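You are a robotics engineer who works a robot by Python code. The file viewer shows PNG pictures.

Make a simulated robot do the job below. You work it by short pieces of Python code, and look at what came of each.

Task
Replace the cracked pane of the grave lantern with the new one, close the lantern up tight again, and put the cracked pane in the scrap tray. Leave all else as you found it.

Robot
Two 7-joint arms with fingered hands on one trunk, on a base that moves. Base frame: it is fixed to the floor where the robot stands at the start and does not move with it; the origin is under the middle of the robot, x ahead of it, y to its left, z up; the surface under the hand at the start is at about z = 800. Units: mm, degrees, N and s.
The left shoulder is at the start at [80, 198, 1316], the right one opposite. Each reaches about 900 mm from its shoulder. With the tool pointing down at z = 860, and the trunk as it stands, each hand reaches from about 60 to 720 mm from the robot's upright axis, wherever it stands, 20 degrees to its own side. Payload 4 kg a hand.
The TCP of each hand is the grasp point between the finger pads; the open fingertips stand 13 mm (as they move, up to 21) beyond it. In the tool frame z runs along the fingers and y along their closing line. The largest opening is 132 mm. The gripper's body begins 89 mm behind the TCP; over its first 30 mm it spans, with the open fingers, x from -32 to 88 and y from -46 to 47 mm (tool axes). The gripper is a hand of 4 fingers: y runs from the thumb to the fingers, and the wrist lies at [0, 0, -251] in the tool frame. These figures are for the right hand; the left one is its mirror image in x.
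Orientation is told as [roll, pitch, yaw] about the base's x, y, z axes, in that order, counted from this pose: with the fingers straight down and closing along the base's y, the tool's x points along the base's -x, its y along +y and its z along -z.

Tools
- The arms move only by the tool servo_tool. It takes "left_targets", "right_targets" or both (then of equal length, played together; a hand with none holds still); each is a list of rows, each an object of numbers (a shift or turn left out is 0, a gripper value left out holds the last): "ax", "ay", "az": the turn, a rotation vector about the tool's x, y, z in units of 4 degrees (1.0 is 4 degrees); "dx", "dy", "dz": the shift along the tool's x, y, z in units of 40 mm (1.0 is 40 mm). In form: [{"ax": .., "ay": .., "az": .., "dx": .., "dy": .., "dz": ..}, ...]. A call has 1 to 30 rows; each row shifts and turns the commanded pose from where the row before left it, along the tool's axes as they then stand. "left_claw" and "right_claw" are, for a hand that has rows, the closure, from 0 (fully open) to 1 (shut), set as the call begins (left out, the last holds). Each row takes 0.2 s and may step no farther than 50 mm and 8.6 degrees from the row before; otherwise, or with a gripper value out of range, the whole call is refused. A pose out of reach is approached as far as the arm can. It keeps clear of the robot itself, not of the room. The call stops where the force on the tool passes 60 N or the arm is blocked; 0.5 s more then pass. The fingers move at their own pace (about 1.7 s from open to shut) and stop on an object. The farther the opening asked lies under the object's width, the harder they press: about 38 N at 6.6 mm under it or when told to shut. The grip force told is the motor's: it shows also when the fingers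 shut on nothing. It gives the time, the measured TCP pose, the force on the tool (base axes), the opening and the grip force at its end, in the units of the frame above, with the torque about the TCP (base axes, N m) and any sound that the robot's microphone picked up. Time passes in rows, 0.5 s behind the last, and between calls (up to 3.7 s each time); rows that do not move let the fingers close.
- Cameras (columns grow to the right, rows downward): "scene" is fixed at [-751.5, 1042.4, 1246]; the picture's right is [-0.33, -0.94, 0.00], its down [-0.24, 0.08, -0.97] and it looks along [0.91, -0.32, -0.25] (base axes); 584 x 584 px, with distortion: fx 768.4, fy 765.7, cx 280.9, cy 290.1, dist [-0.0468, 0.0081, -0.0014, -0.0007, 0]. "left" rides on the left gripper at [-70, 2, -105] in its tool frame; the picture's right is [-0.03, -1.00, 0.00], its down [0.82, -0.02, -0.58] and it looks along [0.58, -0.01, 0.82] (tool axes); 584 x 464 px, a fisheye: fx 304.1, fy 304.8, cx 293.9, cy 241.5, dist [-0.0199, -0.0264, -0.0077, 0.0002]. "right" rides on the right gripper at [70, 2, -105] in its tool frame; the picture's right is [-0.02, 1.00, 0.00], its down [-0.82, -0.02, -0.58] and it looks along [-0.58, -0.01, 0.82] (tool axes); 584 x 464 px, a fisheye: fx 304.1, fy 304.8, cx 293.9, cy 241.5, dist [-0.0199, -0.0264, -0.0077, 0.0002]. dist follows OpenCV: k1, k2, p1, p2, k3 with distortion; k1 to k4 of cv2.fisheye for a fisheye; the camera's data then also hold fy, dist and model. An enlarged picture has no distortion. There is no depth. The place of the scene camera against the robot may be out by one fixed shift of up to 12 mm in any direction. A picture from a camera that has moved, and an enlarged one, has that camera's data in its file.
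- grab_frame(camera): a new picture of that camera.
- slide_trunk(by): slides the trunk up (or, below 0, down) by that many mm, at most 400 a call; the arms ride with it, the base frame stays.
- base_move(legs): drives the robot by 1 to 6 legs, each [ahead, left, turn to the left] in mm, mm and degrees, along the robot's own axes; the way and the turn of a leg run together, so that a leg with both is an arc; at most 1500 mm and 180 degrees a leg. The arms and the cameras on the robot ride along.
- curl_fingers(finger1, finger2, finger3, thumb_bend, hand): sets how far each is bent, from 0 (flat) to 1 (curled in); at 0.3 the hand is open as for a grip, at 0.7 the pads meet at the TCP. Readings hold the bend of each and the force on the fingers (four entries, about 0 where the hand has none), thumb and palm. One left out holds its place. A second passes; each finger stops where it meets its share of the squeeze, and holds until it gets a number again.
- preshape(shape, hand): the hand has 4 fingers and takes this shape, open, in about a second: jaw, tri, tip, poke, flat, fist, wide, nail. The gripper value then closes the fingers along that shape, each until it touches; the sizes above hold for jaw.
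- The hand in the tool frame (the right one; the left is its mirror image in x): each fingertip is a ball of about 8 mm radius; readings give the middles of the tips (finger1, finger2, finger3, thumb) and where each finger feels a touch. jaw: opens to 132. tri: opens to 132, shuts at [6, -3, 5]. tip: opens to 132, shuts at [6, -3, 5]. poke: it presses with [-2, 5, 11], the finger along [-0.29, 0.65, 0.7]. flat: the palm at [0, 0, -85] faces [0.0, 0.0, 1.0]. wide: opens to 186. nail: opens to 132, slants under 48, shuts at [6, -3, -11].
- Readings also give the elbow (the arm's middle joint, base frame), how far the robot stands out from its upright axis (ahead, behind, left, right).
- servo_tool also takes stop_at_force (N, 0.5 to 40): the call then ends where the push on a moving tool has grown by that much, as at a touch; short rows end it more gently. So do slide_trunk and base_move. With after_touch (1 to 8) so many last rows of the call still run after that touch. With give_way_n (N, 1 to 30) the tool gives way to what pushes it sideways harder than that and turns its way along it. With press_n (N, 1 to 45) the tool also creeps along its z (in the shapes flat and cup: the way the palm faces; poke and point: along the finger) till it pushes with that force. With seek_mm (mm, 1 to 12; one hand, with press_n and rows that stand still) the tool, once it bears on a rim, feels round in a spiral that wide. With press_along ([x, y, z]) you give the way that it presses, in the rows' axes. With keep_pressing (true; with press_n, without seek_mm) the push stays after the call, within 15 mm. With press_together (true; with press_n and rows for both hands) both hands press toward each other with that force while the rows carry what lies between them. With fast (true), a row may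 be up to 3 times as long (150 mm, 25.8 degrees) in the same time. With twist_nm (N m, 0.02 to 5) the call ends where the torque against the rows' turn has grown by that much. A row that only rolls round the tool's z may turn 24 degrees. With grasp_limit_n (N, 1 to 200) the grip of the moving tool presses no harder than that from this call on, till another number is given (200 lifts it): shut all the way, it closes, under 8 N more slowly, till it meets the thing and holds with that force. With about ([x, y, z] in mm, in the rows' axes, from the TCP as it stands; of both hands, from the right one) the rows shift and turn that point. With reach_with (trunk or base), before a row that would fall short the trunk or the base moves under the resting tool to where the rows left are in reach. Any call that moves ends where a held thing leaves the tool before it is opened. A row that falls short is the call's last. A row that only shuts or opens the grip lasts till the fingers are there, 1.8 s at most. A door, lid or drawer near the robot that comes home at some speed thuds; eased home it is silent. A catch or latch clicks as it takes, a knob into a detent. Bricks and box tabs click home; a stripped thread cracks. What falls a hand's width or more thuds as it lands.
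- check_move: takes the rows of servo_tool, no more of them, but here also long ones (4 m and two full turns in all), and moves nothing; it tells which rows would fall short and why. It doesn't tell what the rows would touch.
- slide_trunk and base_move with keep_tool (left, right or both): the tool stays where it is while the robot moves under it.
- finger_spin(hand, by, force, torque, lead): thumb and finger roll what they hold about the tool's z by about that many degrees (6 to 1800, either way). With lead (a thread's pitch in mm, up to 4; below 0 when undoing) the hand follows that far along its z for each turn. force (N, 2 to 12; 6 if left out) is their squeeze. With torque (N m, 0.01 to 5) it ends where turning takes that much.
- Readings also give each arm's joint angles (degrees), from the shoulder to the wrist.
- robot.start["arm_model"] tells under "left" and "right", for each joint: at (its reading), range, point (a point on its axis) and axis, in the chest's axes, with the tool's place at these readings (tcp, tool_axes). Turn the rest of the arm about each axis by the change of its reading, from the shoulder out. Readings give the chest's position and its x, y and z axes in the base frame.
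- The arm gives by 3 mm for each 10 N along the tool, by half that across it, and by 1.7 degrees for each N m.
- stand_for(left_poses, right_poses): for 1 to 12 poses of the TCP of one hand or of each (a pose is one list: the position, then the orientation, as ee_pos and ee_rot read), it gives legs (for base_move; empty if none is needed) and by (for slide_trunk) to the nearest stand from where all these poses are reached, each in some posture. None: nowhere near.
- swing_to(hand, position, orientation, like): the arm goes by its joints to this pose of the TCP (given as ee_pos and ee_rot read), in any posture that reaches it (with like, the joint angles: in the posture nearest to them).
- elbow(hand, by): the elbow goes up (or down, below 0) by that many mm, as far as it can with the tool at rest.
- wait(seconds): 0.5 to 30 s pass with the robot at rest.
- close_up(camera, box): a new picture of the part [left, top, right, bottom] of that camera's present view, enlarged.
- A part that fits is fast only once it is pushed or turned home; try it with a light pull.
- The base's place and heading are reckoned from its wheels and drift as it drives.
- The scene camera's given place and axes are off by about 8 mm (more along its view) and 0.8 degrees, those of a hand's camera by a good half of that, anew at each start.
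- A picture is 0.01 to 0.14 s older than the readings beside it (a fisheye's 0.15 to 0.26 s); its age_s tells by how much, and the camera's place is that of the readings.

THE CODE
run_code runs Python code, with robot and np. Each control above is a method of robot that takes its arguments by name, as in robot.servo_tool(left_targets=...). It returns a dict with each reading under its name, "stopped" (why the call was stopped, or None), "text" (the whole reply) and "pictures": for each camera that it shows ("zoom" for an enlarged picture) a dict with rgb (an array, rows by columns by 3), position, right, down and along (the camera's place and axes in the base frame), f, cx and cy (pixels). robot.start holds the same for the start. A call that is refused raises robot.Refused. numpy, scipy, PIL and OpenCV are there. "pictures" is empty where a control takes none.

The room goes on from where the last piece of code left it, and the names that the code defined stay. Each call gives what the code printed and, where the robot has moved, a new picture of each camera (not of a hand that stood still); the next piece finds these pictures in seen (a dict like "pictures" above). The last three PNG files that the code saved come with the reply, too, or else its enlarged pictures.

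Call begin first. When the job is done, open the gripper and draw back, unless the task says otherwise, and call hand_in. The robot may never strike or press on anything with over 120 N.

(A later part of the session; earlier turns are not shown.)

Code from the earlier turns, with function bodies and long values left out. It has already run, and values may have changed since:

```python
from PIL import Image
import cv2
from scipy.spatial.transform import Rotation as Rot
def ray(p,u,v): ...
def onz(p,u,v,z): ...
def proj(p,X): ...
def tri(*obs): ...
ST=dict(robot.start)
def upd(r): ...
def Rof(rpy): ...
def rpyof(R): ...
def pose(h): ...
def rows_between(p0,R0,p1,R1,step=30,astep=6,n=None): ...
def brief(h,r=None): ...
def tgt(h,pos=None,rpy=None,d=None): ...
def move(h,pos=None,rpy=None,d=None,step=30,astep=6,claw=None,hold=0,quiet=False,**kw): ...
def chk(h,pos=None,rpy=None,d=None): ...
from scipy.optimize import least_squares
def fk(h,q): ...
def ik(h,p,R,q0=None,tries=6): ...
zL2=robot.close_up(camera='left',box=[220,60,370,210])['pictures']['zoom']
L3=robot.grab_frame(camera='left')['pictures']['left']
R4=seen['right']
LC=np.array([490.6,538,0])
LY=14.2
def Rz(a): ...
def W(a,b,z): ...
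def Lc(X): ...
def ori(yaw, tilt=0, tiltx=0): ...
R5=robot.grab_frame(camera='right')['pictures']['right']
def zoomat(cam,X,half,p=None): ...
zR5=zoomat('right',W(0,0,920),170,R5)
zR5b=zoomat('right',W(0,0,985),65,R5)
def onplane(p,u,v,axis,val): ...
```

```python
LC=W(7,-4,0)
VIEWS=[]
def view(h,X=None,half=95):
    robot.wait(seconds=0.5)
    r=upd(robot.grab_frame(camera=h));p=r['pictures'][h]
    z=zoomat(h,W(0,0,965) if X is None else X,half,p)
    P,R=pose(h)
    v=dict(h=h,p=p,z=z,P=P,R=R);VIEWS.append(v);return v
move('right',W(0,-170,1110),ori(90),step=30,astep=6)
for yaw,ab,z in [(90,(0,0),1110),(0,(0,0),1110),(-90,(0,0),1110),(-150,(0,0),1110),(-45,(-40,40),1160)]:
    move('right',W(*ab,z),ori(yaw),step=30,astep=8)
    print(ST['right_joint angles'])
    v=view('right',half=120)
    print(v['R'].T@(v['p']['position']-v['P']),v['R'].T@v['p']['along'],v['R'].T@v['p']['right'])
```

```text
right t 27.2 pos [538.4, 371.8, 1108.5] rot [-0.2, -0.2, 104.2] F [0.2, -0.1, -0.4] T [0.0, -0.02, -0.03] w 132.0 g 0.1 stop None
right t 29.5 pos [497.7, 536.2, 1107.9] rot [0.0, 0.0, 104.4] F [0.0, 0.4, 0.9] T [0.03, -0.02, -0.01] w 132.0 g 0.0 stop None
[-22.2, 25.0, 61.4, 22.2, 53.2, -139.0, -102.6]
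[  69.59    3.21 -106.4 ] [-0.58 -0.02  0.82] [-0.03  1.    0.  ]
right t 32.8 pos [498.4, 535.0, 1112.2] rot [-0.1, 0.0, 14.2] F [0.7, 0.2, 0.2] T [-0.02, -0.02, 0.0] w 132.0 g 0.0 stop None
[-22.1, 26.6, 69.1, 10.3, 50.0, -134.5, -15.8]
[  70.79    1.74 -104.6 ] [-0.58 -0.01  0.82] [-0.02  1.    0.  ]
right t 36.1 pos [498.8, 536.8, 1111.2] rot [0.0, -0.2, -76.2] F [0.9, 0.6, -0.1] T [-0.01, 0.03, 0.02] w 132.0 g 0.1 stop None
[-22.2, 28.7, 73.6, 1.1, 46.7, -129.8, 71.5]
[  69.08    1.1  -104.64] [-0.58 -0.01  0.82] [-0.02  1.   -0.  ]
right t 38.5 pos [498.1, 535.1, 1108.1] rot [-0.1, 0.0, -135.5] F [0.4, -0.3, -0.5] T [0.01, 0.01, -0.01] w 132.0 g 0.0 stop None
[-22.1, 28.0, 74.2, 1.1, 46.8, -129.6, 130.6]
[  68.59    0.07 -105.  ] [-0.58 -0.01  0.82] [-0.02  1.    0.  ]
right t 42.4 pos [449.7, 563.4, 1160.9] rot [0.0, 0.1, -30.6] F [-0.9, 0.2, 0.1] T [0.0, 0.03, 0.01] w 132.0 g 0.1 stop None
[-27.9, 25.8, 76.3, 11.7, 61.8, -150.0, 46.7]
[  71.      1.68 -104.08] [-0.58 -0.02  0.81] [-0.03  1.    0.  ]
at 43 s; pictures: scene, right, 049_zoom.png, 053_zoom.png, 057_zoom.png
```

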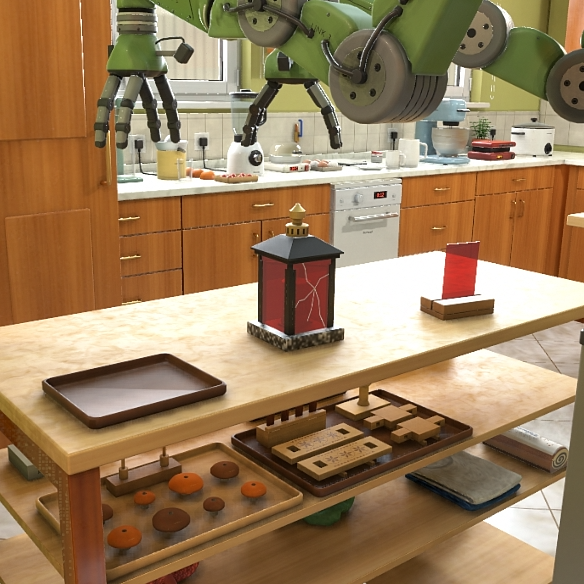

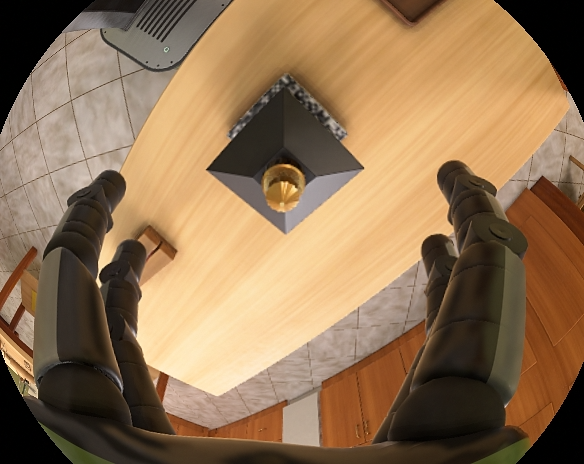

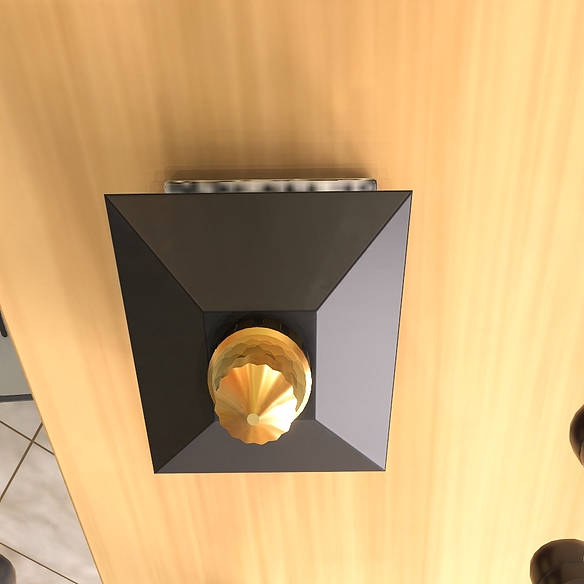

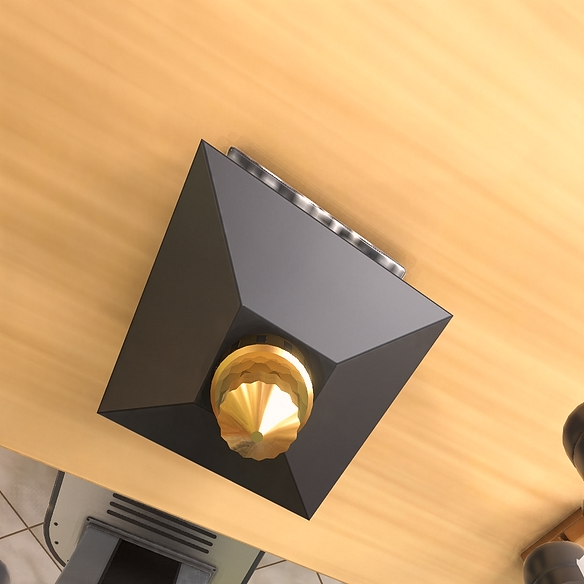

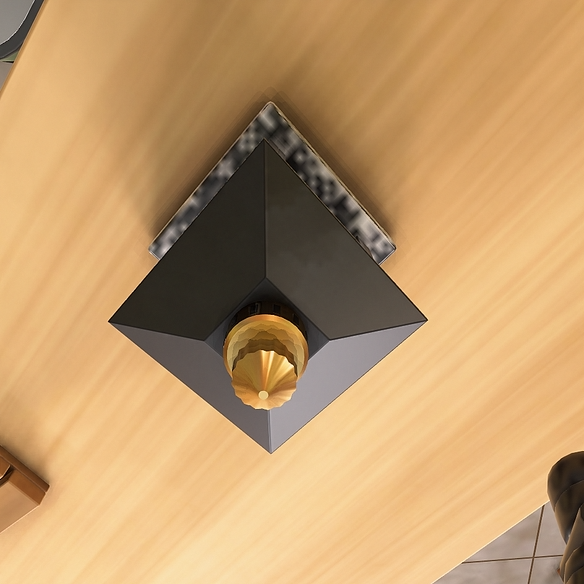

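```python
Image.fromarray(VIEWS[0]['z']['rgb']).save('v0.png');Image.fromarray(VIEWS[1]['z']['rgb']).save('v1.png')
r=robot.grab_frame(camera='right');print([k for k in r])
CORN=[(62,62),(62,-62),(-62,-62),(-62,62)]
for v in VIEWS: print(proj(v['z'],[W(a,b,960) for a,b in CORN]+[W(0,0,1049)]).round(0).tolist())
```

```text
['stopped', 'text', 'taken', 'pictures']
[[183.0, 482.0], [136.0, 207.0], [444.0, 198.0], [413.0, 476.0], [293.0, 436.0]]
[[409.0, 473.0], [179.0, 478.0], [136.0, 207.0], [441.0, 198.0], [292.0, 433.0]]
[[443.0, 198.0], [412.0, 475.0], [183.0, 481.0], [137.0, 208.0], [294.0, 435.0]]
[[229.0, 131.0], [483.0, 306.0], [334.0, 516.0], [121.0, 411.0], [292.0, 436.0]]
[[451.0, 329.0], [294.0, 463.0], [133.0, 336.0], [288.0, 153.0], [293.0, 415.0]]
at 43 s; pictures: v0.png, v1.png
```

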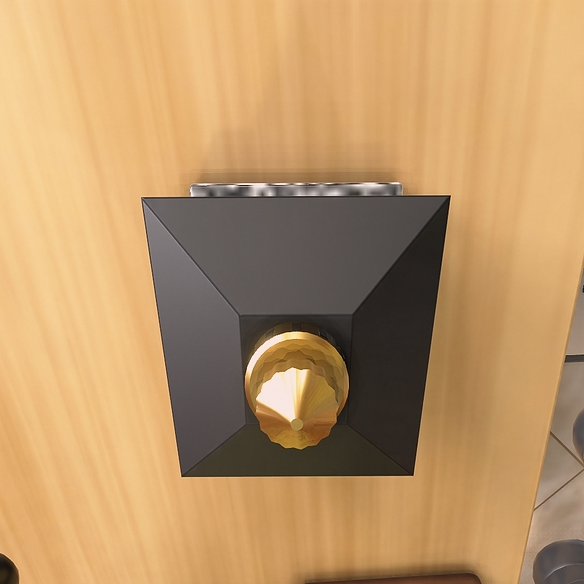

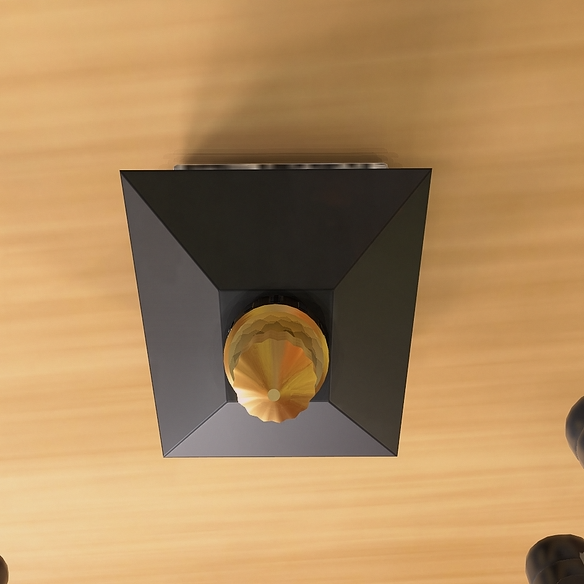

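```python
picks=[[(181,477),(141.5,197),(451,195.5),(414,476),(297,424)],
[(398,457),(163,457),(120,170),(432,168),(274,395)],
[(413,190.5),(386,471),(154,473),(104.5,194),(253,420)],
[(202,138.5),(453,316),(310,520),(97,412),(257,437)],
[(428,320),(271,454),(108,321),(265,140),(263,395)]]
def corr(p,x):
    B=np.array([p['right'],p['down'],p['along']],float).T
    U,_,Vt=np.linalg.svd(B);B=U@Vt
    q=dict(p);q['position']=np.array(p['position'])+B@x[:3]
    B2=B@Rot.from_rotvec(np.radians(x[3:6])).as_matrix()
    q['right'],q['down'],q['along']=B2.T
    return q
def model(y):
    c=np.array([y[0],y[1],0]);R=Rz(y[2]);h=y[3]
    return [c+R@np.array([a/62*h,b/62*h,y[4]]) for a,b in CORN]+[c+[0,0,y[5]]]
def res(x):
    M=model(x[6:]);o=[]
    for v,pk in zip(VIEWS,picks):
        o+=list((proj(corr(v['z'],x),M)-np.array(pk)).ravel())
    o+=list((proj(corr(zR5,x),[M[1],M[2],M[4]])-np.array([(164,321),(393,316),(284,482)])).ravel())
    return np.r_[o,x[:3]/3*1.5,x[3:6]/0.5*1.5]
s=least_squares(res,np.r_[np.zeros(6),LC[0],LC[1],LY,62,960,1049]);print(s.x,np.abs(s.fun).max(),s.fun.std());print(s.fun.round(0))
print(np.sqrt(np.diag(np.linalg.inv(s.jac.T@s.jac)))*s.fun.std())
```

```text
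[   4.77    5.25    6.43    0.74    0.6    -0.46  490.98  534.98   13.76   60.24  963.31 1048.15] 3.8039623454392313 1.4573815892141155
[ 0. -1. -1. -0. -2. -1. -2. -1. -1. -1. -1.  0.  0.  1.  0.  1.  0.  1.  1.  2. -2. -1. -3. -1. -1. -1. -1. -1. -1. -2.  2.  1.  2.  1.  0.  2.  1.  2.  2.
  2.  2. -1.  1. -0.  0. -1.  0. -4.  2. -0.  1. -0.  1.  1. -1.  0.  2.  3.  3.  2.  2. -1.]
[0.6  1.57 2.11 0.14 0.15 0.14 0.12 0.12 0.19 0.27 1.74 2.19]
at 43 s; pictures: none, as the robot has not moved
```

```python
CAL={'right':s.x[:6].copy(),'left':np.zeros(6)}
upd(robot.wait(seconds=0.5))
p=robot.grab_frame(camera='right')['pictures']['right']
P,R=pose('right');T=np.array(ST['right_fingertips'])@R.T+P
def sphere_outline(p,c,r=8):
    d=c-p['position'];L=np.linalg.norm(d);d=d/L;e1=np.cross(d,[0.3,0.2,1]);e1/=np.linalg.norm(e1);e2=np.cross(d,e1)
    t=np.linspace(0,2*np.pi,40);return proj(p,c+r*(np.cos(t)[:,None]*e1+np.sin(t)[:,None]*e2))
ims=[]
for box in ([70,150,190,270],[390,145,510,265]):
    z=robot.close_up(camera='right',box=box)['pictures']['zoom'];im=z['rgb'].copy()
    for c in T:
        for q,col in((z,(0,0,255)),(corr(z,CAL['right']),(0,255,0))):
            cv2.polylines(im,[sphere_outline(q,c).round().astype(np.int32)],True,col,1)
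    ims.append(im)
Image.fromarray(np.hstack(ims)).save('tips.png')
```

```text
at 43 s; pictures: scene, tips.png
```

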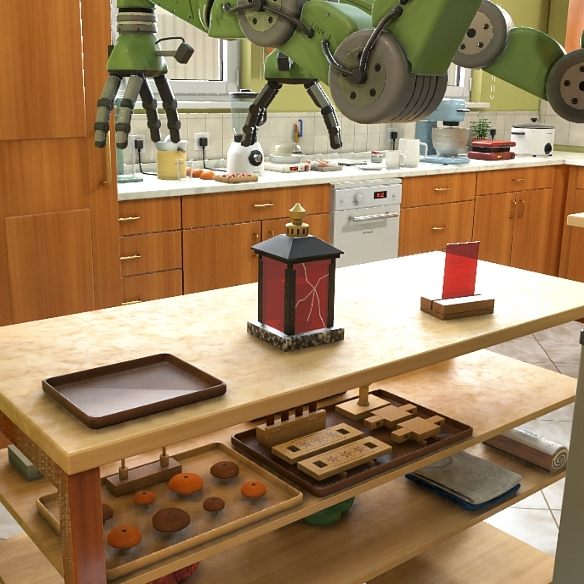

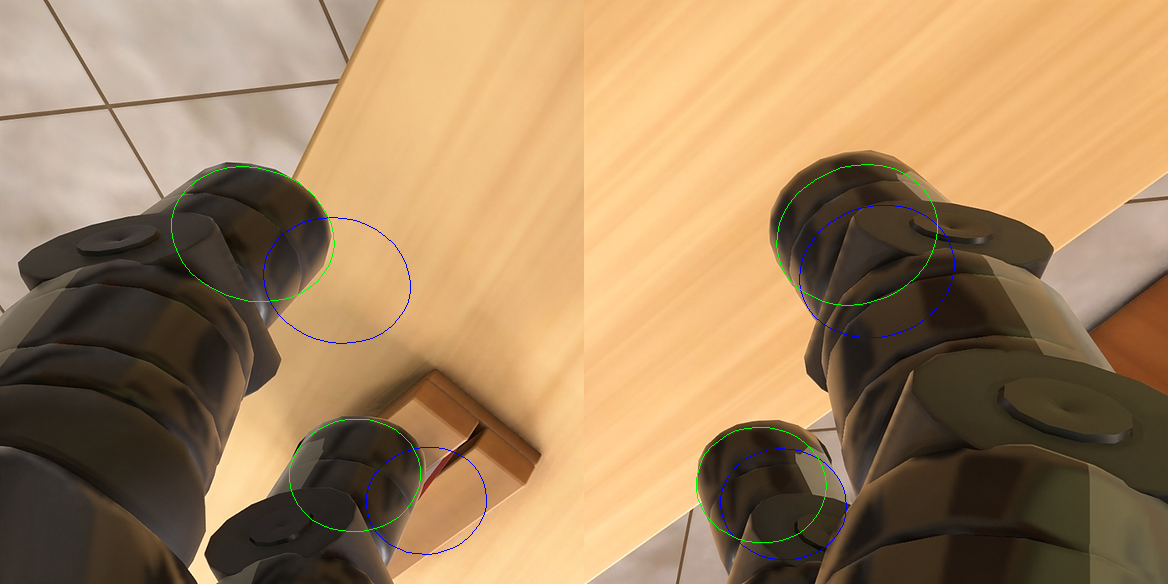

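```python
LC=np.array([491.0,535.0,0]);LY=13.76;YR=s.x[6:].copy()
def view(h,X=None,half=95):
    upd(robot.wait(seconds=0.5))
    p=robot.grab_frame(camera=h)['pictures'][h]
    z=zoomat(h,W(0,0,965) if X is None else X,half,p)
    P,R=pose(h)
    v=dict(h=h,p=p,z=z,P=P,R=R);VIEWS.append(v);return v
move('right',W(0,-280,1140),ori(30),step=40,astep=8)
for yaw,ab,z in [(-180,(0,0),1110),(-90,(0,0),1110),(-270,(0,0),1110),(-225,(-40,-40),1160)]:
    move('left',W(*ab,z),ori(yaw if yaw>-179.9 or yaw<-180.1 else -180),step=30,astep=8) if yaw!=-270 else (move('left',W(*ab,z),ori(-180),astep=8),move('left',W(*ab,z),ori(-270),astep=8))
    print(ST['left_joint angles'])
    v=view('left',half=120)
    print(proj(v['z'],model(YR)).round(0).tolist())
Image.fromarray(np.hstack([v['z']['rgb'] for v in VIEWS[-4:-2]])).save('l0.png')
Image.fromarray(np.hstack([v['z']['rgb'] for v in VIEWS[-2:]])).save('l1.png')
```

```text
right t 46.5 pos [557.6, 262.8, 1139.3] rot [-0.3, -0.3, 43.9] F [0.2, -0.1, -1.1] T [0.05, 0.0, 0.03] w 132.0 g 0.0 stop None
left t 49.5 pos [491.2, 535.0, 1109.3] rot [-0.2, 0.2, -166.5] F [1.1, 0.4, 0.2] T [0.0, 0.0, 0.0] w 132.0 g 0.2 stop None
[-20.8, 21.0, 69.5, 17.9, 126.8, 138.7, 55.0]
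[[408.0, 480.0], [181.0, 475.0], [147.0, 203.0], [451.0, 210.0], [296.0, 435.0]]
left t 52.9 pos [491.0, 535.5, 1109.3] rot [-0.1, -0.1, -76.2] F [0.2, 0.2, 0.3] T [0.02, -0.01, 0.01] w 132.0 g 0.1 stop None
[-20.6, 22.3, 55.7, 36.0, 117.7, 150.7, 135.7]
[[179.0, 478.0], [147.0, 206.0], [447.0, 215.0], [404.0, 483.0], [294.0, 435.0]]
left t 56.1 pos [490.8, 535.7, 1109.7] rot [0.1, -0.4, -166.3] F [-0.2, 0.3, 0.2] T [0.01, -0.02, -0.04] w 132.0 g 0.0 stop None
left t 59.6 pos [490.7, 533.0, 1109.5] rot [0.0, 0.1, 104.4] F [0.5, 0.5, -0.4] T [0.02, 0.02, -0.01] w 132.0 g 0.0 stop None
[-20.8, 21.2, 73.7, 11.3, 130.1, 134.4, -31.1]
[[449.0, 216.0], [401.0, 484.0], [175.0, 477.0], [146.0, 202.0], [294.0, 436.0]]
left t 62.5 pos [461.7, 486.3, 1162.4] rot [-0.5, 0.2, 148.5] F [-0.5, -0.4, 0.0] T [0.0, -0.05, -0.02] w 132.0 g 0.0 stop None
[-26.6, 17.9, 80.7, 16.5, 115.9, 152.2, 5.0]
[[354.0, 403.0], [213.0, 516.0], [98.0, 398.0], [247.0, 238.0], [254.0, 442.0]]
at 63 s; pictures: scene, right, left, l0.png, l1.png
```

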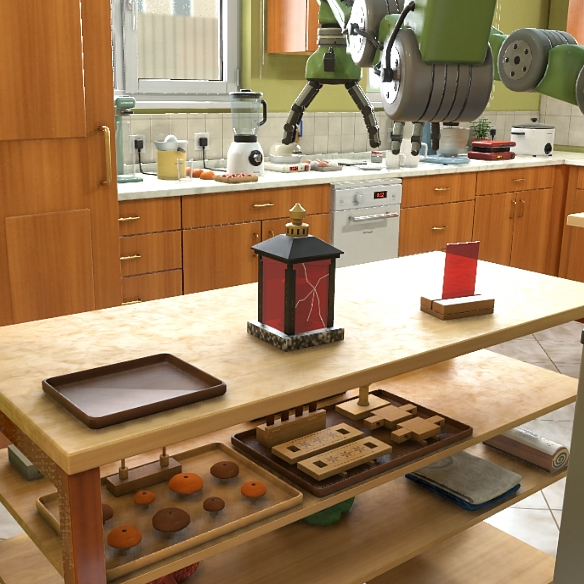

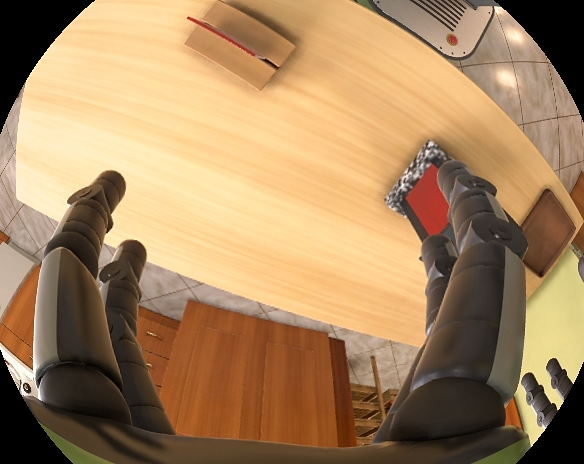

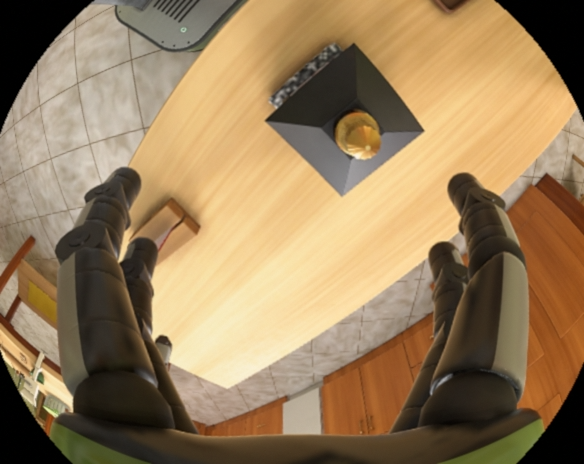

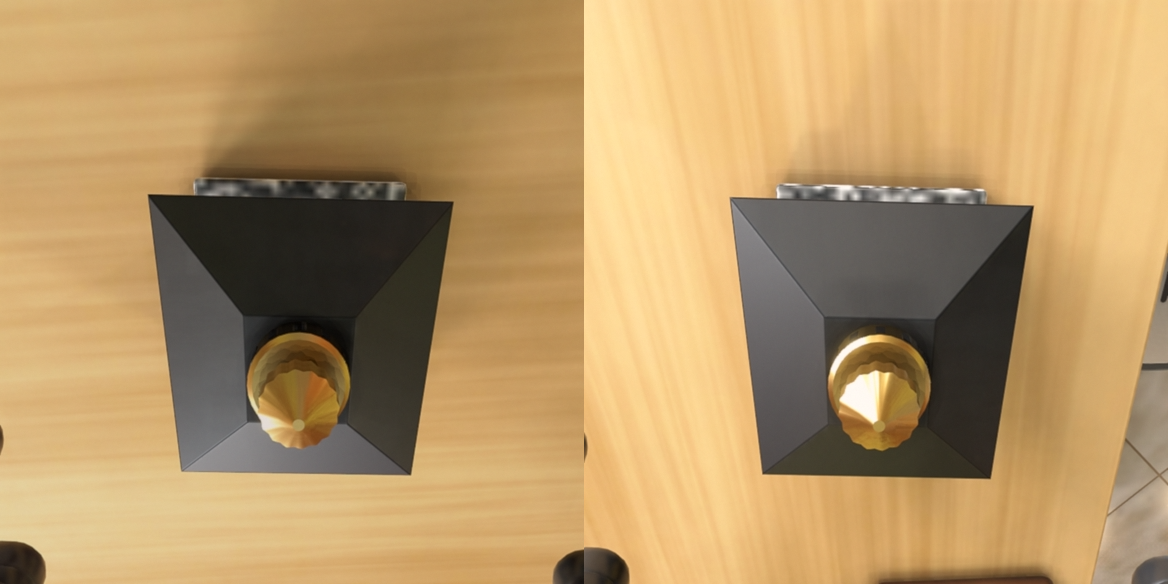

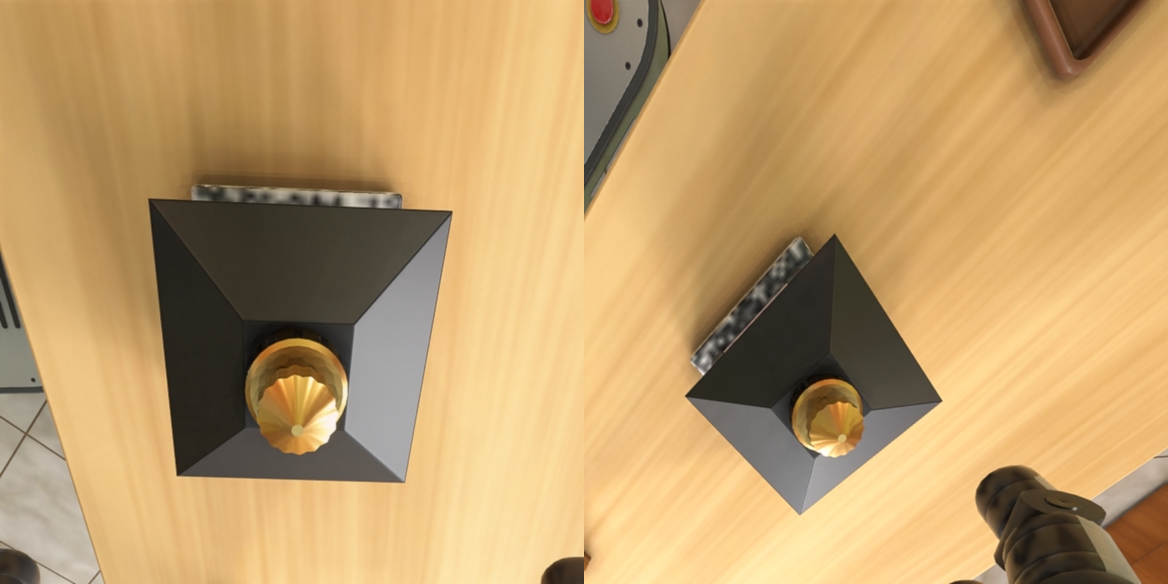

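```python
picksL=[[(411,475),(182,471),(148,194.5),(454,201.5),(299,425)],
[(763-584,474),(730-584,197),(1034-584,206),(991-584,479),(879-584,426)],
[(452.5,211),(405,483),(177,476),(149,198.5),(297,430)],
[(942-584,401),(800-584,515),(685-584,396),(835-584,234),(842-584,438)]]
def res2(x):
    o=list(res(x[:12]));M=model(x[6:12])
    for v,pk in zip(VIEWS[5:9],picksL):
        o+=list((proj(corr(v['z'],x[12:]),M)-np.array(pk)).ravel())
    return np.r_[o,x[12:15]/3*1.5,x[15:18]/0.5*1.5]
s2=least_squares(res2,np.r_[s.x,np.zeros(6)]);print(s2.x,np.abs(s2.fun).max(),s2.fun.std())
CAL={'right':s2.x[:6].copy(),'left':s2.x[12:].copy()};YR=s2.x[6:12].copy()
LC=np.array([YR[0],YR[1],0]);LY=YR[2]
def tipsfig(h,boxes):
    P,R=pose(h);T=np.array(ST[h+'_fingertips'])@R.T+P;ims=[]
    for box in boxes:
        z=robot.close_up(camera=h,box=box)['pictures']['zoom'];im=z['rgb'].copy()
        for c in T:
            for q,col in((z,(0,0,255)),(corr(z,CAL[h]),(0,255,0))):
                cv2.polylines(im,[sphere_outline(q,c).round().astype(np.int32)],True,col,1)
        ims.append(im)
    Image.fromarray(np.hstack(ims)).save('tips.png')
tipsfig('left',([80,150,200,270],[400,150,520,270]))
```

```text
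[   4.69    4.94    6.6     0.67    0.63   -0.52  491.11  534.78   13.83   60.15  963.44 1047.86   -0.15    2.97    2.77    0.34   -0.19   -0.09] 3.3467236605394532 1.3578851314618992
at 63 s; pictures: tips.png
```

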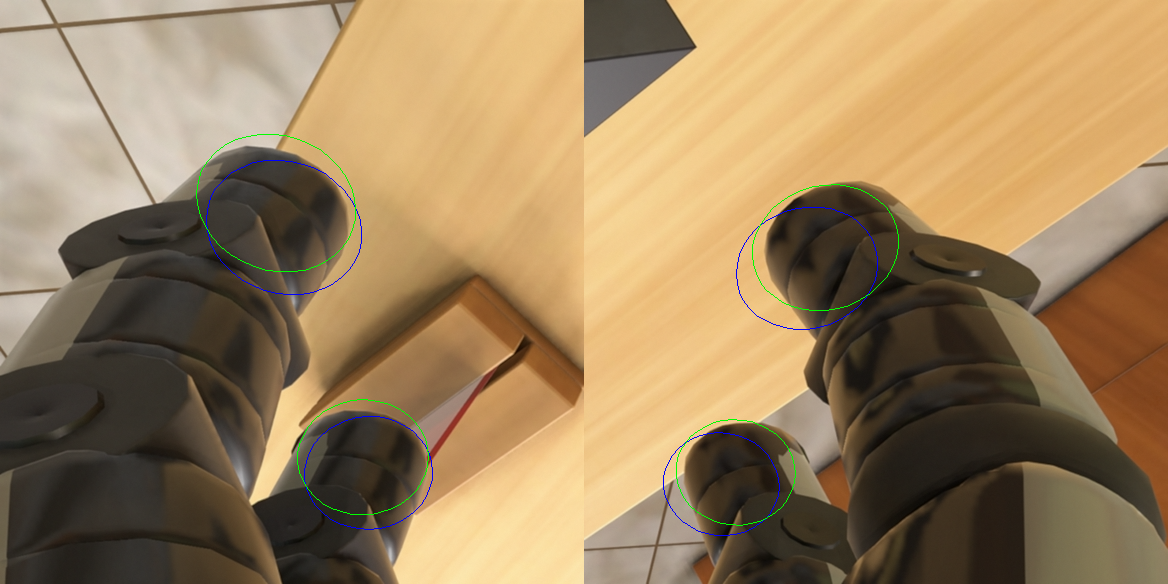

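```python
def C(p,h): return corr(p,CAL[h])
q=C(zR5b,'right')
for n,uv in [('neckL',(209,425)),('neckR',(301,425)),('knobL0',(182,470)),('knobR0',(330,467)),('knobL1',(183,540)),('knobR1',(331,536)),('colL',(154,392)),('colR',(355,388)),('colL0',(155,300)),('colR0',(352,297))]:
    print(n,onplane(q,*uv,1,0))
q=C(zR5,'right')
for n,uv in [('skirtL',(177,307)),('skirtR',(379,303))]: print(n,onplane(q,*uv,1,-55))
for n,uv in [('baseL',(177,108)),('baseR',(375,105)),('baseL0',(179,82)),('baseR0',(372,79))]: print(n,onplane(q,*uv,1,-64))
for n,uv in [('postL',(202,125)),('postR',(351,122)),('lipL',(223,126)),('lipR',(330,124)),('lipLt',(215,290)),('lipRt',(342,288)),('paneL',(207,300)),('paneR',(351,297))]: print(n,onplane(q,*uv,1,-50))
move('left',W(0,200,1120),ori(-270),step=40,astep=8)
chk('left',W(0,170,960),ori(-270,35))
r=upd(robot.preshape(shape='tip',hand='right'));print(ST['right_fingertips'],ST['right_gripper_width'])
for c in (0.5,0.7):
    move('right',claw=c,hold=5);print(ST['right_fingertips'],ST['right_gripper_width'])
```

```text
neckL [   8.92    0.   1015.31]
neckR [  -9.22    0.   1015.58]
knobL0 [  14.13    0.   1023.38]
knobR0 [ -14.71    0.   1023.26]
knobL1 [  13.79    0.   1035.66]
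knobR1 [ -14.54    0.   1035.39]
colL [  19.89    0.   1009.06]
colR [ -20.12    0.   1008.89]
colL0 [ 20.05   0.   991.48]
colR0 [-20.15   0.   991.48]
skirtL [ 55.65 -55.   954.51]
skirtR [-54.75 -55.   953.89]
baseL [ 64.51 -64.   825.31]
baseR [-62.69 -64.   824.81]
baseL0 [ 65.1  -64.   803.51]
baseR0 [-62.74 -64.   802.89]
postL [ 51.38 -50.   826.82]
postR [-49.28 -50.   825.84]
lipL [ 37.18 -50.   827.88]
lipR [-34.98 -50.   827.3 ]
lipLt [ 36.43 -50.   943.52]
lipRt [-35.79 -50.   943.4 ]
paneL [ 40.62 -50.   949.35]
paneR [-40.53 -50.   948.79]
left t 65.5 pos [444.5, 729.9, 1118.2] rot [0.0, 0.1, 103.7] F [-0.8, -0.4, -0.1] T [-0.03, -0.03, 0.04] w 132.0 g 0.0 stop None
left [450.45 699.85 960.  ] [[ 0.2  -0.97  0.14]
 [-0.8  -0.24 -0.56]
 [ 0.57  0.   -0.82]] every row is in reach
left fingertips at the last pose, as now bent (base frame): [[374.0, 693.0, 946.0], [382.0, 664.0, 967.0], [525.0, 700.0, 967.0], [518.0, 728.0, 946.0]]
[[18.2, 74.3, 5.4], [-18.0, 73.2, 5.2], [-17.4, -74.1, 4.1], [18.6, -73.9, 5.0]] 132.0
right t 69.4 pos [558.6, 264.7, 1140.1] rot [-0.3, -0.3, 44.0] F [-0.2, 0.3, -0.7] T [0.04, -0.01, -0.01] w 66.6 g 0.0 stop None
[[18.1, 41.1, 6.0], [-17.9, 41.5, 6.3], [-18.2, -40.2, 6.5], [17.9, -40.8, 6.8]] 66.6
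right t 71.2 pos [558.6, 264.8, 1140.1] rot [-0.3, -0.3, 44.0] F [-0.7, 0.8, 0.0] T [0.02, 0.0, 0.0] w 40.8 g 0.1 stop None
[[18.7, 27.8, 4.7], [-18.3, 27.9, 5.3], [-18.1, -27.5, 5.1], [18.5, -27.4, 5.3]] 40.8
at 71 s; pictures: scene, right, left
```

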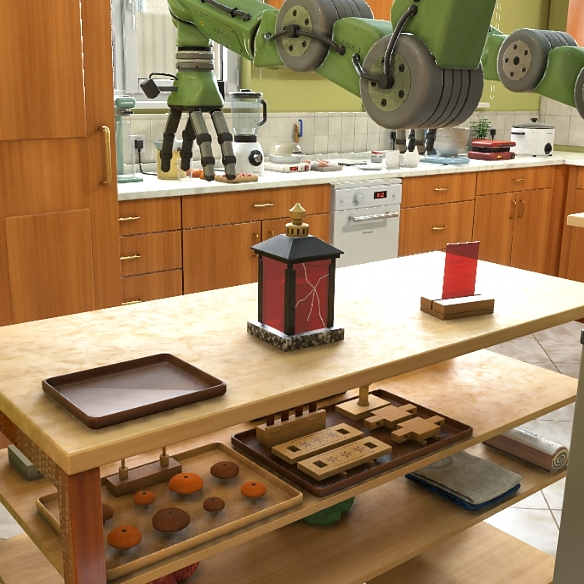

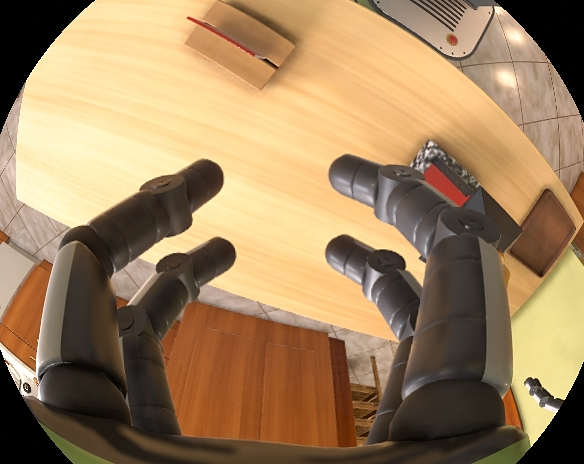

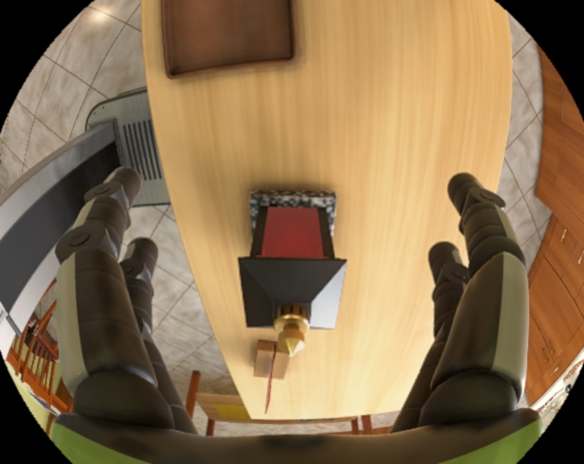

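```python
print(ST['right_shape'])
for c in (0.8,0.9,1.0):
    move('right',claw=c,hold=4);print(ST['right_fingertips'],ST['right_gripper_width'],ST['right_bend'])
zz=robot.grab_frame(camera='right')['pictures']['right'];Image.fromarray(zz['rgb']).save('shut.png')
r=move('right',claw=0.55,hold=6);print(r['text'])
```

```text
tip
right t 73.0 pos [558.6, 264.7, 1140.1] rot [-0.3, -0.3, 44.0] F [-0.5, 0.2, 0.2] T [0.01, 0.02, -0.01] w 26.0 g 0.1 stop None
[[18.3, 20.5, 5.0], [-17.4, 20.4, 5.3], [-18.4, -21.5, 4.8], [17.7, -21.4, 5.2]] 26.0 [0.62, 0.62, 0.62, 0.62]
right t 74.6 pos [558.6, 264.7, 1140.1] rot [-0.3, -0.3, 44.0] F [0.6, 0.1, -0.7] T [-0.02, 0.03, -0.03] w 13.8 g 0.0 stop None
[[17.8, 13.5, 5.8], [-18.1, 14.2, 5.5], [-17.8, -13.6, 4.8], [17.7, -14.9, 5.4]] 13.8 [0.66, 0.66, 0.66, 0.66]
right t 76.4 pos [558.6, 264.8, 1140.1] rot [-0.3, -0.3, 44.0] F [-0.8, -1.1, 0.5] T [0.0, 0.01, 0.0] w 0.1 g 37.8 stop None
[[17.7, 5.3, 4.8], [-17.7, 4.4, 4.1], [-18.3, -4.1, 3.8], [17.7, -2.5, 4.0]] 0.1 [0.71, 0.72, 0.72, 0.7]
right t 78.8 pos [558.6, 264.7, 1140.1] rot [-0.3, -0.3, 44.0] F [-0.3, 0.1, 0.1] T [0.01, -0.04, -0.01] w 59.3 g 0.1 stop None
clock: 78.8
left_ee_pos: [444.4, 729.6, 1118.4]
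left_ee_rot: [0.0, 0.1, 103.7]
left_force: [-0.6, 0.4, 0.6]
left_mean force: [0.03, -0.06, -0.08]
left_wrist_torque: [0.02, 0.0, -0.04]
left_gripper_width: 132.0
left_grip_force: 0.1
left_shape: jaw
left_bend: [0.3, 0.3, 0.3, 0.3]
left_finger forces: [0.1, 0.1, 0.0, 0.1, 0.0, 0.0]
left_fingertips: [[-18.7, 74.0, 5.9], [18.0, 73.8, 4.8], [18.3, -74.4, 5.5], [-18.3, -73.8, 5.5]]
left_joint angles: [1.3, 14.6, 83.4, 10.1, 127.4, 138.3, -56.6]
left_elbow: [152.4, 638.2, 1310.4]
right_ee_pos: [558.6, 264.7, 1140.1]
right_ee_rot: [-0.3, -0.3, 44.0]
right_force: [-0.3, 0.1, 0.1]
right_mean force: [0.17, -0.24, 0.14]
right_wrist_torque: [0.01, -0.04, -0.01]
right_gripper_width: 59.3
right_grip_force: 0.1
right_shape: tip
right_bend: [0.52, 0.52, 0.52, 0.52]
right_finger forces: [0.1, 0.0, 0.0, 0.0, 0.0, 0.0]
right_fingertips: [[17.5, 37.1, 4.9], [-17.7, 37.6, 4.2], [-17.6, -38.2, 5.0], [17.6, -37.7, 6.7]]
right_joint angles: [8.5, 10.2, 82.3, 23.5, 66.4, -155.2, -59.7]
right_elbow: [263.7, 223.3, 1290.0]
right joints allow a turn about the tool's z of: [240.0, -120.0]
trunk travel left (down, up): [-823.0, 17.0]
robot x, y, heading: [-62.0, 362.6, 16.5]
stands out: [673.0, 275.0, 304.0, 345.0]
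chest position: [-57.2, 364.2, 1412.5]
chest axes: [[0.9598, 0.2808, -0.0029], [-0.2808, 0.9598, 0.0001], [0.0029, 0.0007, 1.0]]
at 79 s; pictures: scene, right, shut.png
```

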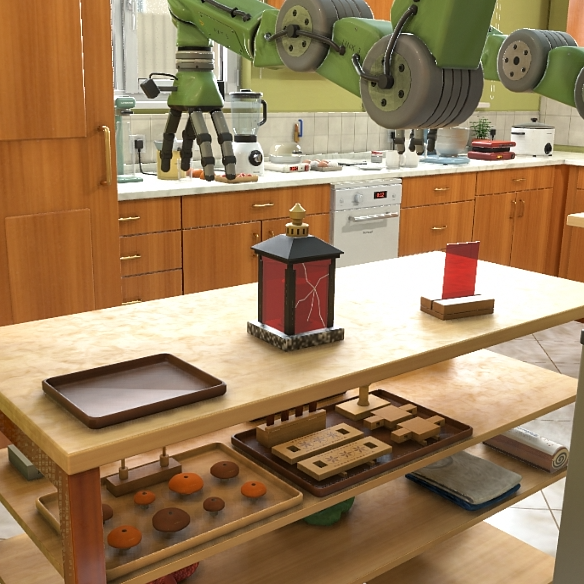

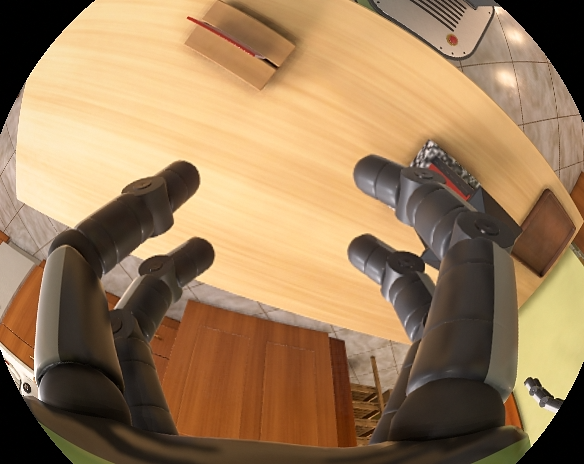

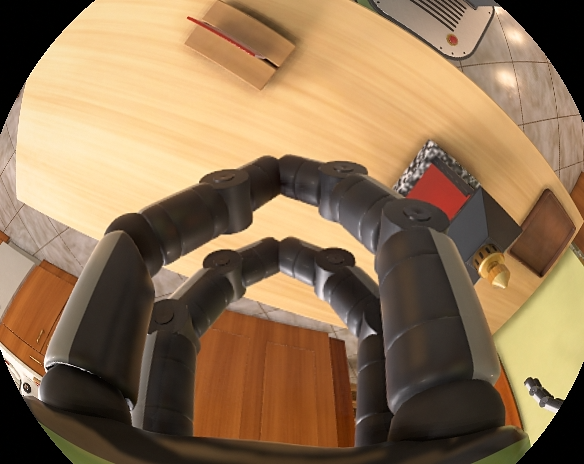

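```python
move('left',W(0,175,975),ori(-270,35),step=30,astep=6)
move('right',W(0,0,1110),ori(0),step=30,astep=6)
def settle(h,pos,R=None,tol=0.7,n=3,**kw):
    for i in range(n):
        P,Rm=pose(h)
        ea=0 if R is None else np.degrees(np.linalg.norm(Rot.from_matrix(Rm.T@R).as_rotvec()))
        if np.linalg.norm(P-pos)<tol and ea<0.35: break
        r=move(h,pos,R,hold=1,quiet=True,**kw)
        if r['stopped']: break
    P,Rm=pose(h);print(h,'settled',Lc(P),rpyof(Rz(-LY)@Rm),'F',ST[h+'_force'],ST['stopped'])
settle('right',W(0,0,1075),ori(0))
move('right',W(0,0,1034.5),ori(0),step=10,stop_at_force=4)
settle('right',W(0,0,1034.5),ori(0))
zl=zoomat('left',W(0,0,1010),80)
```

```text
left t 80.7 pos [447.1, 704.6, 974.9] rot [0.3, 35.1, 104.0] F [-0.1, 0.2, 0.0] T [-0.02, -0.02, 0.01] w 132.0 g 0.1 stop None
right t 83.9 pos [490.1, 533.9, 1108.4] rot [0.2, 0.2, 13.4] F [0.4, 0.6, 0.1] T [-0.04, 0.01, 0.02] w 59.3 g 0.1 stop None
right settled [  -1.07   -0.54 1075.3 ] [ 0.2  -0.3  -0.33] F [-1.0, 0.4, 0.7] None
right t 87.9 pos [491.2, 536.3, 1034.1] rot [0.1, -0.2, 14.0] F [-0.4, -0.5, 0.0] T [0.05, 0.03, -0.03] w 59.3 g 0.0 stop None
right settled [   0.17    0.7  1033.  ] [0.3  0.   0.37] F [0.6, 0.1, -0.1] None
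at 90 s; pictures: scene, right, left, 108_zoom.png
```

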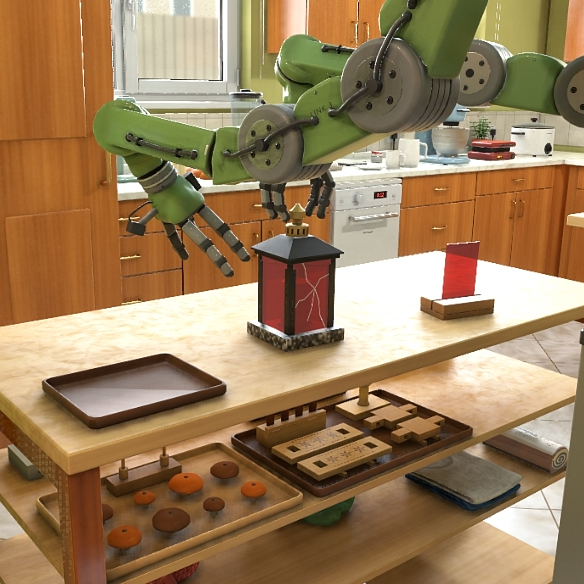

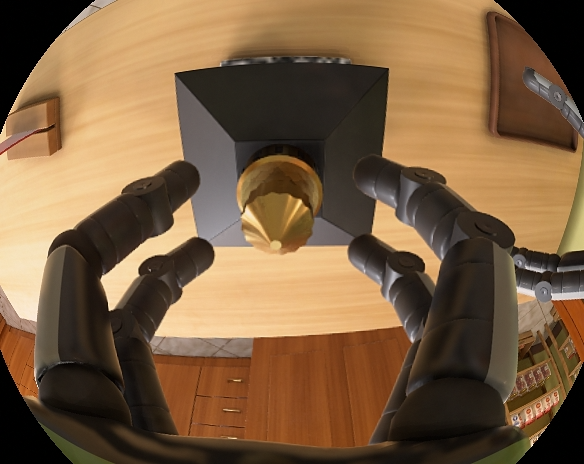

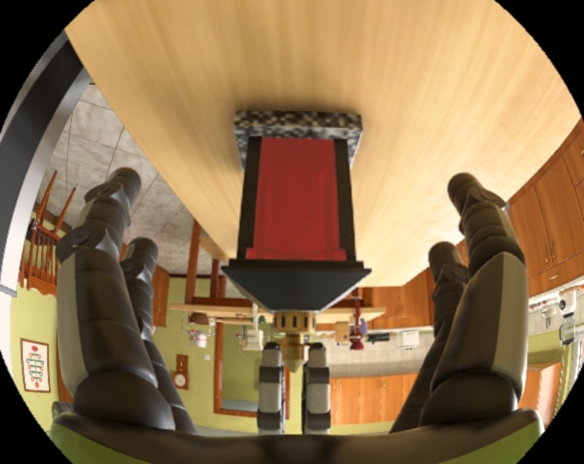

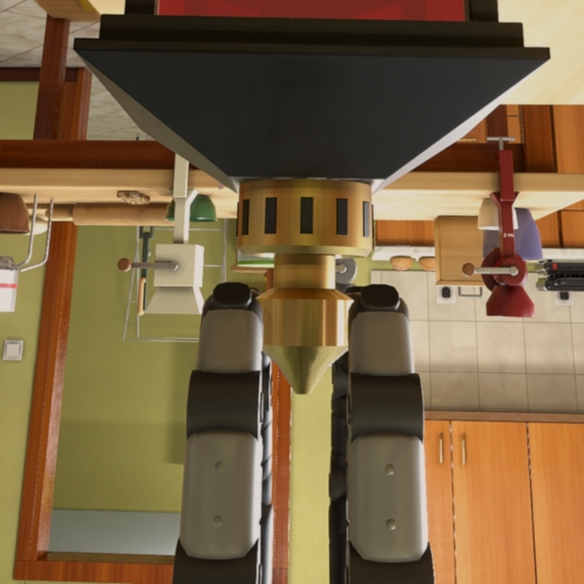

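```python
move('right',d=[0,0,1.5],hold=1)
r=move('right',claw=1.0,hold=9,grasp_limit_n=15);print(ST['right_fingertips'],ST['right_finger forces'],ST.get('right_mean force'))
for i in range(3):
    r=move('right',d=[0,0,2],hold=3);print(ST.get('right_mean force'))
    if ST['right_mean force'][2]<-5: break
zl=zoomat('left',W(0,0,930),150)
```

```text
right t 90.5 pos [492.6, 535.5, 1034.0] rot [0.3, 0.1, 14.2] F [0.1, -0.3, -0.3] T [-0.01, 0.01, 0.04] w 59.3 g 0.0 stop None
right t 94.9 pos [493.1, 535.1, 1033.5] rot [0.3, 0.1, 14.2] F [-0.4, -2.4, 0.1] T [-0.02, 0.02, -0.02] w 0.0 g 10.3 stop None
[[18.0, 6.5, 5.1], [-18.2, 4.4, 3.3], [-18.3, -5.8, 4.2], [18.9, -4.6, 4.5]] [10.3, 10.3, 10.5, 0.0, 11.5, 0.0] [-0.04, -0.57, 0.09]
right t 95.7 pos [493.1, 535.3, 1033.9] rot [0.2, 0.4, 14.1] F [1.7, -1.8, -3.9] T [-0.05, -0.01, 0.01] w 0.0 g 14.8 stop None
[1.79, -1.89, -2.24]
right t 96.6 pos [493.6, 536.2, 1035.9] rot [0.3, 0.3, 14.1] F [-1.0, -2.5, -6.9] T [-0.01, -0.04, 0.02] w 0.0 g 15.0 stop None
[-0.25, -1.99, -7.54]
at 97 s; pictures: scene, right, 115_zoom.png
```

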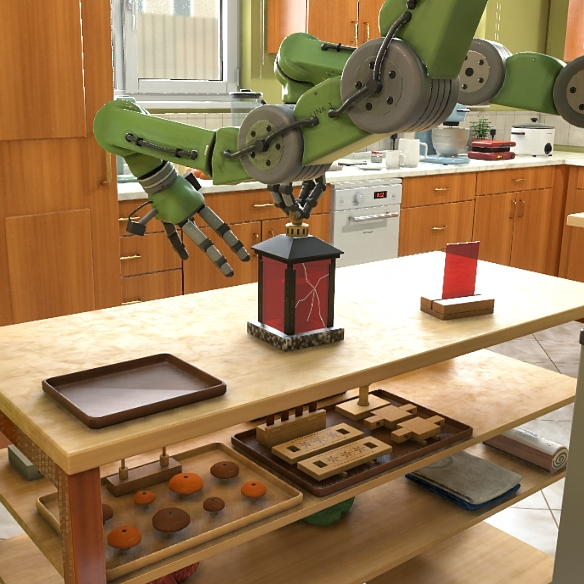

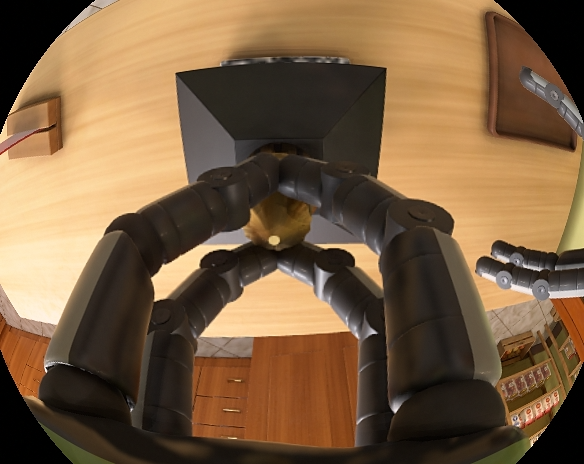

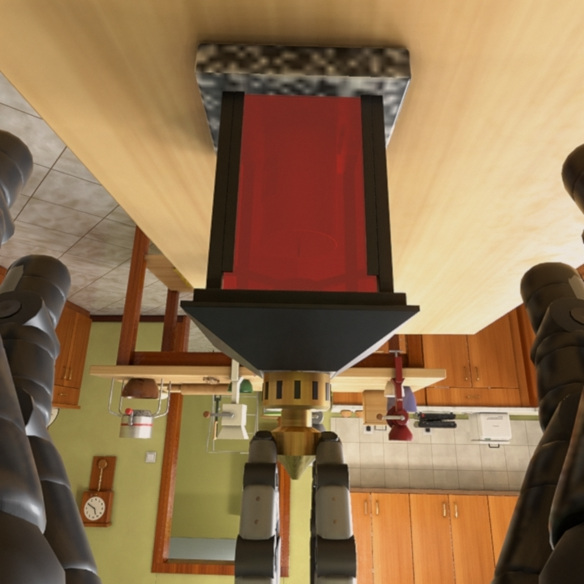

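```python
r=move('right',d=[0,0,-3.5],hold=3);print(r['text'])
zl=zoomat('left',W(0,0,1025),50)
zr=zoomat('right',W(0,0,1030),80)
zs=robot.close_up(camera='scene',box=[250,170,347,267])
```

```text
right t 97.5 pos [493.6, 536.4, 1035.6] rot [0.3, 0.1, 14.2] F [-1.6, -4.2, -0.7] T [-0.02, 0.04, -0.01] w 0.0 g 14.7 stop None
clock: 97.5
left_ee_pos: [447.5, 703.6, 975.1]
left_ee_rot: [0.4, 35.1, 104.0]
left_force: [-0.6, -0.8, -0.3]
left_mean force: [-0.14, -0.13, 0.25]
left_wrist_torque: [-0.01, -0.01, 0.01]
left_gripper_width: 132.0
left_grip_force: 0.0
left_shape: jaw
left_bend: [0.3, 0.3, 0.3, 0.3]
left_finger forces: [0.0, 0.0, 0.1, 0.1, 0.0, 0.1]
left_fingertips: [[-18.7, 74.0, 5.9], [18.0, 73.8, 4.8], [18.3, -74.4, 5.5], [-18.3, -73.8, 5.5]]
left_joint angles: [14.4, 20.8, 33.2, 43.8, 164.7, 134.8, -59.6]
left_elbow: [147.3, 688.1, 1174.1]
right_ee_pos: [493.6, 536.4, 1035.6]
right_ee_rot: [0.3, 0.1, 14.2]
right_force: [-1.6, -4.2, -0.7]
right_mean force: [-0.6, -3.16, -2.05]
right_wrist_torque: [-0.02, 0.04, -0.01]
right_gripper_width: 0.0
right_grip_force: 14.7
right_shape: tip
right_bend: [0.71, 0.72, 0.71, 0.7]
right_finger forces: [0.1, 0.0, 0.1, 0.1, 0.0, 0.0]
right_fingertips: [[17.6, 6.2, 4.5], [-18.0, 3.7, 4.4], [-19.2, -5.9, 4.1], [19.9, -4.1, 5.4]]
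right_joint angles: [-22.5, 21.0, 65.0, 14.0, 43.5, -123.9, -22.2]
right_elbow: [251.6, 343.1, 1270.9]
right joints allow a turn about the tool's z of: [190.0, -170.0]
trunk travel left (down, up): [-813.0, 27.0]
robot x, y, heading: [-62.1, 362.6, 16.5]
stands out: [667.0, 275.0, 387.0, 286.0]
chest position: [-58.2, 366.5, 1404.1]
chest axes: [[0.9598, 0.2808, -0.003], [-0.2808, 0.9598, -0.0004], [0.0028, 0.0012, 1.0]]
at 98 s; pictures: scene, 119_zoom.png, 121_zoom.png, 122_zoom.png
```

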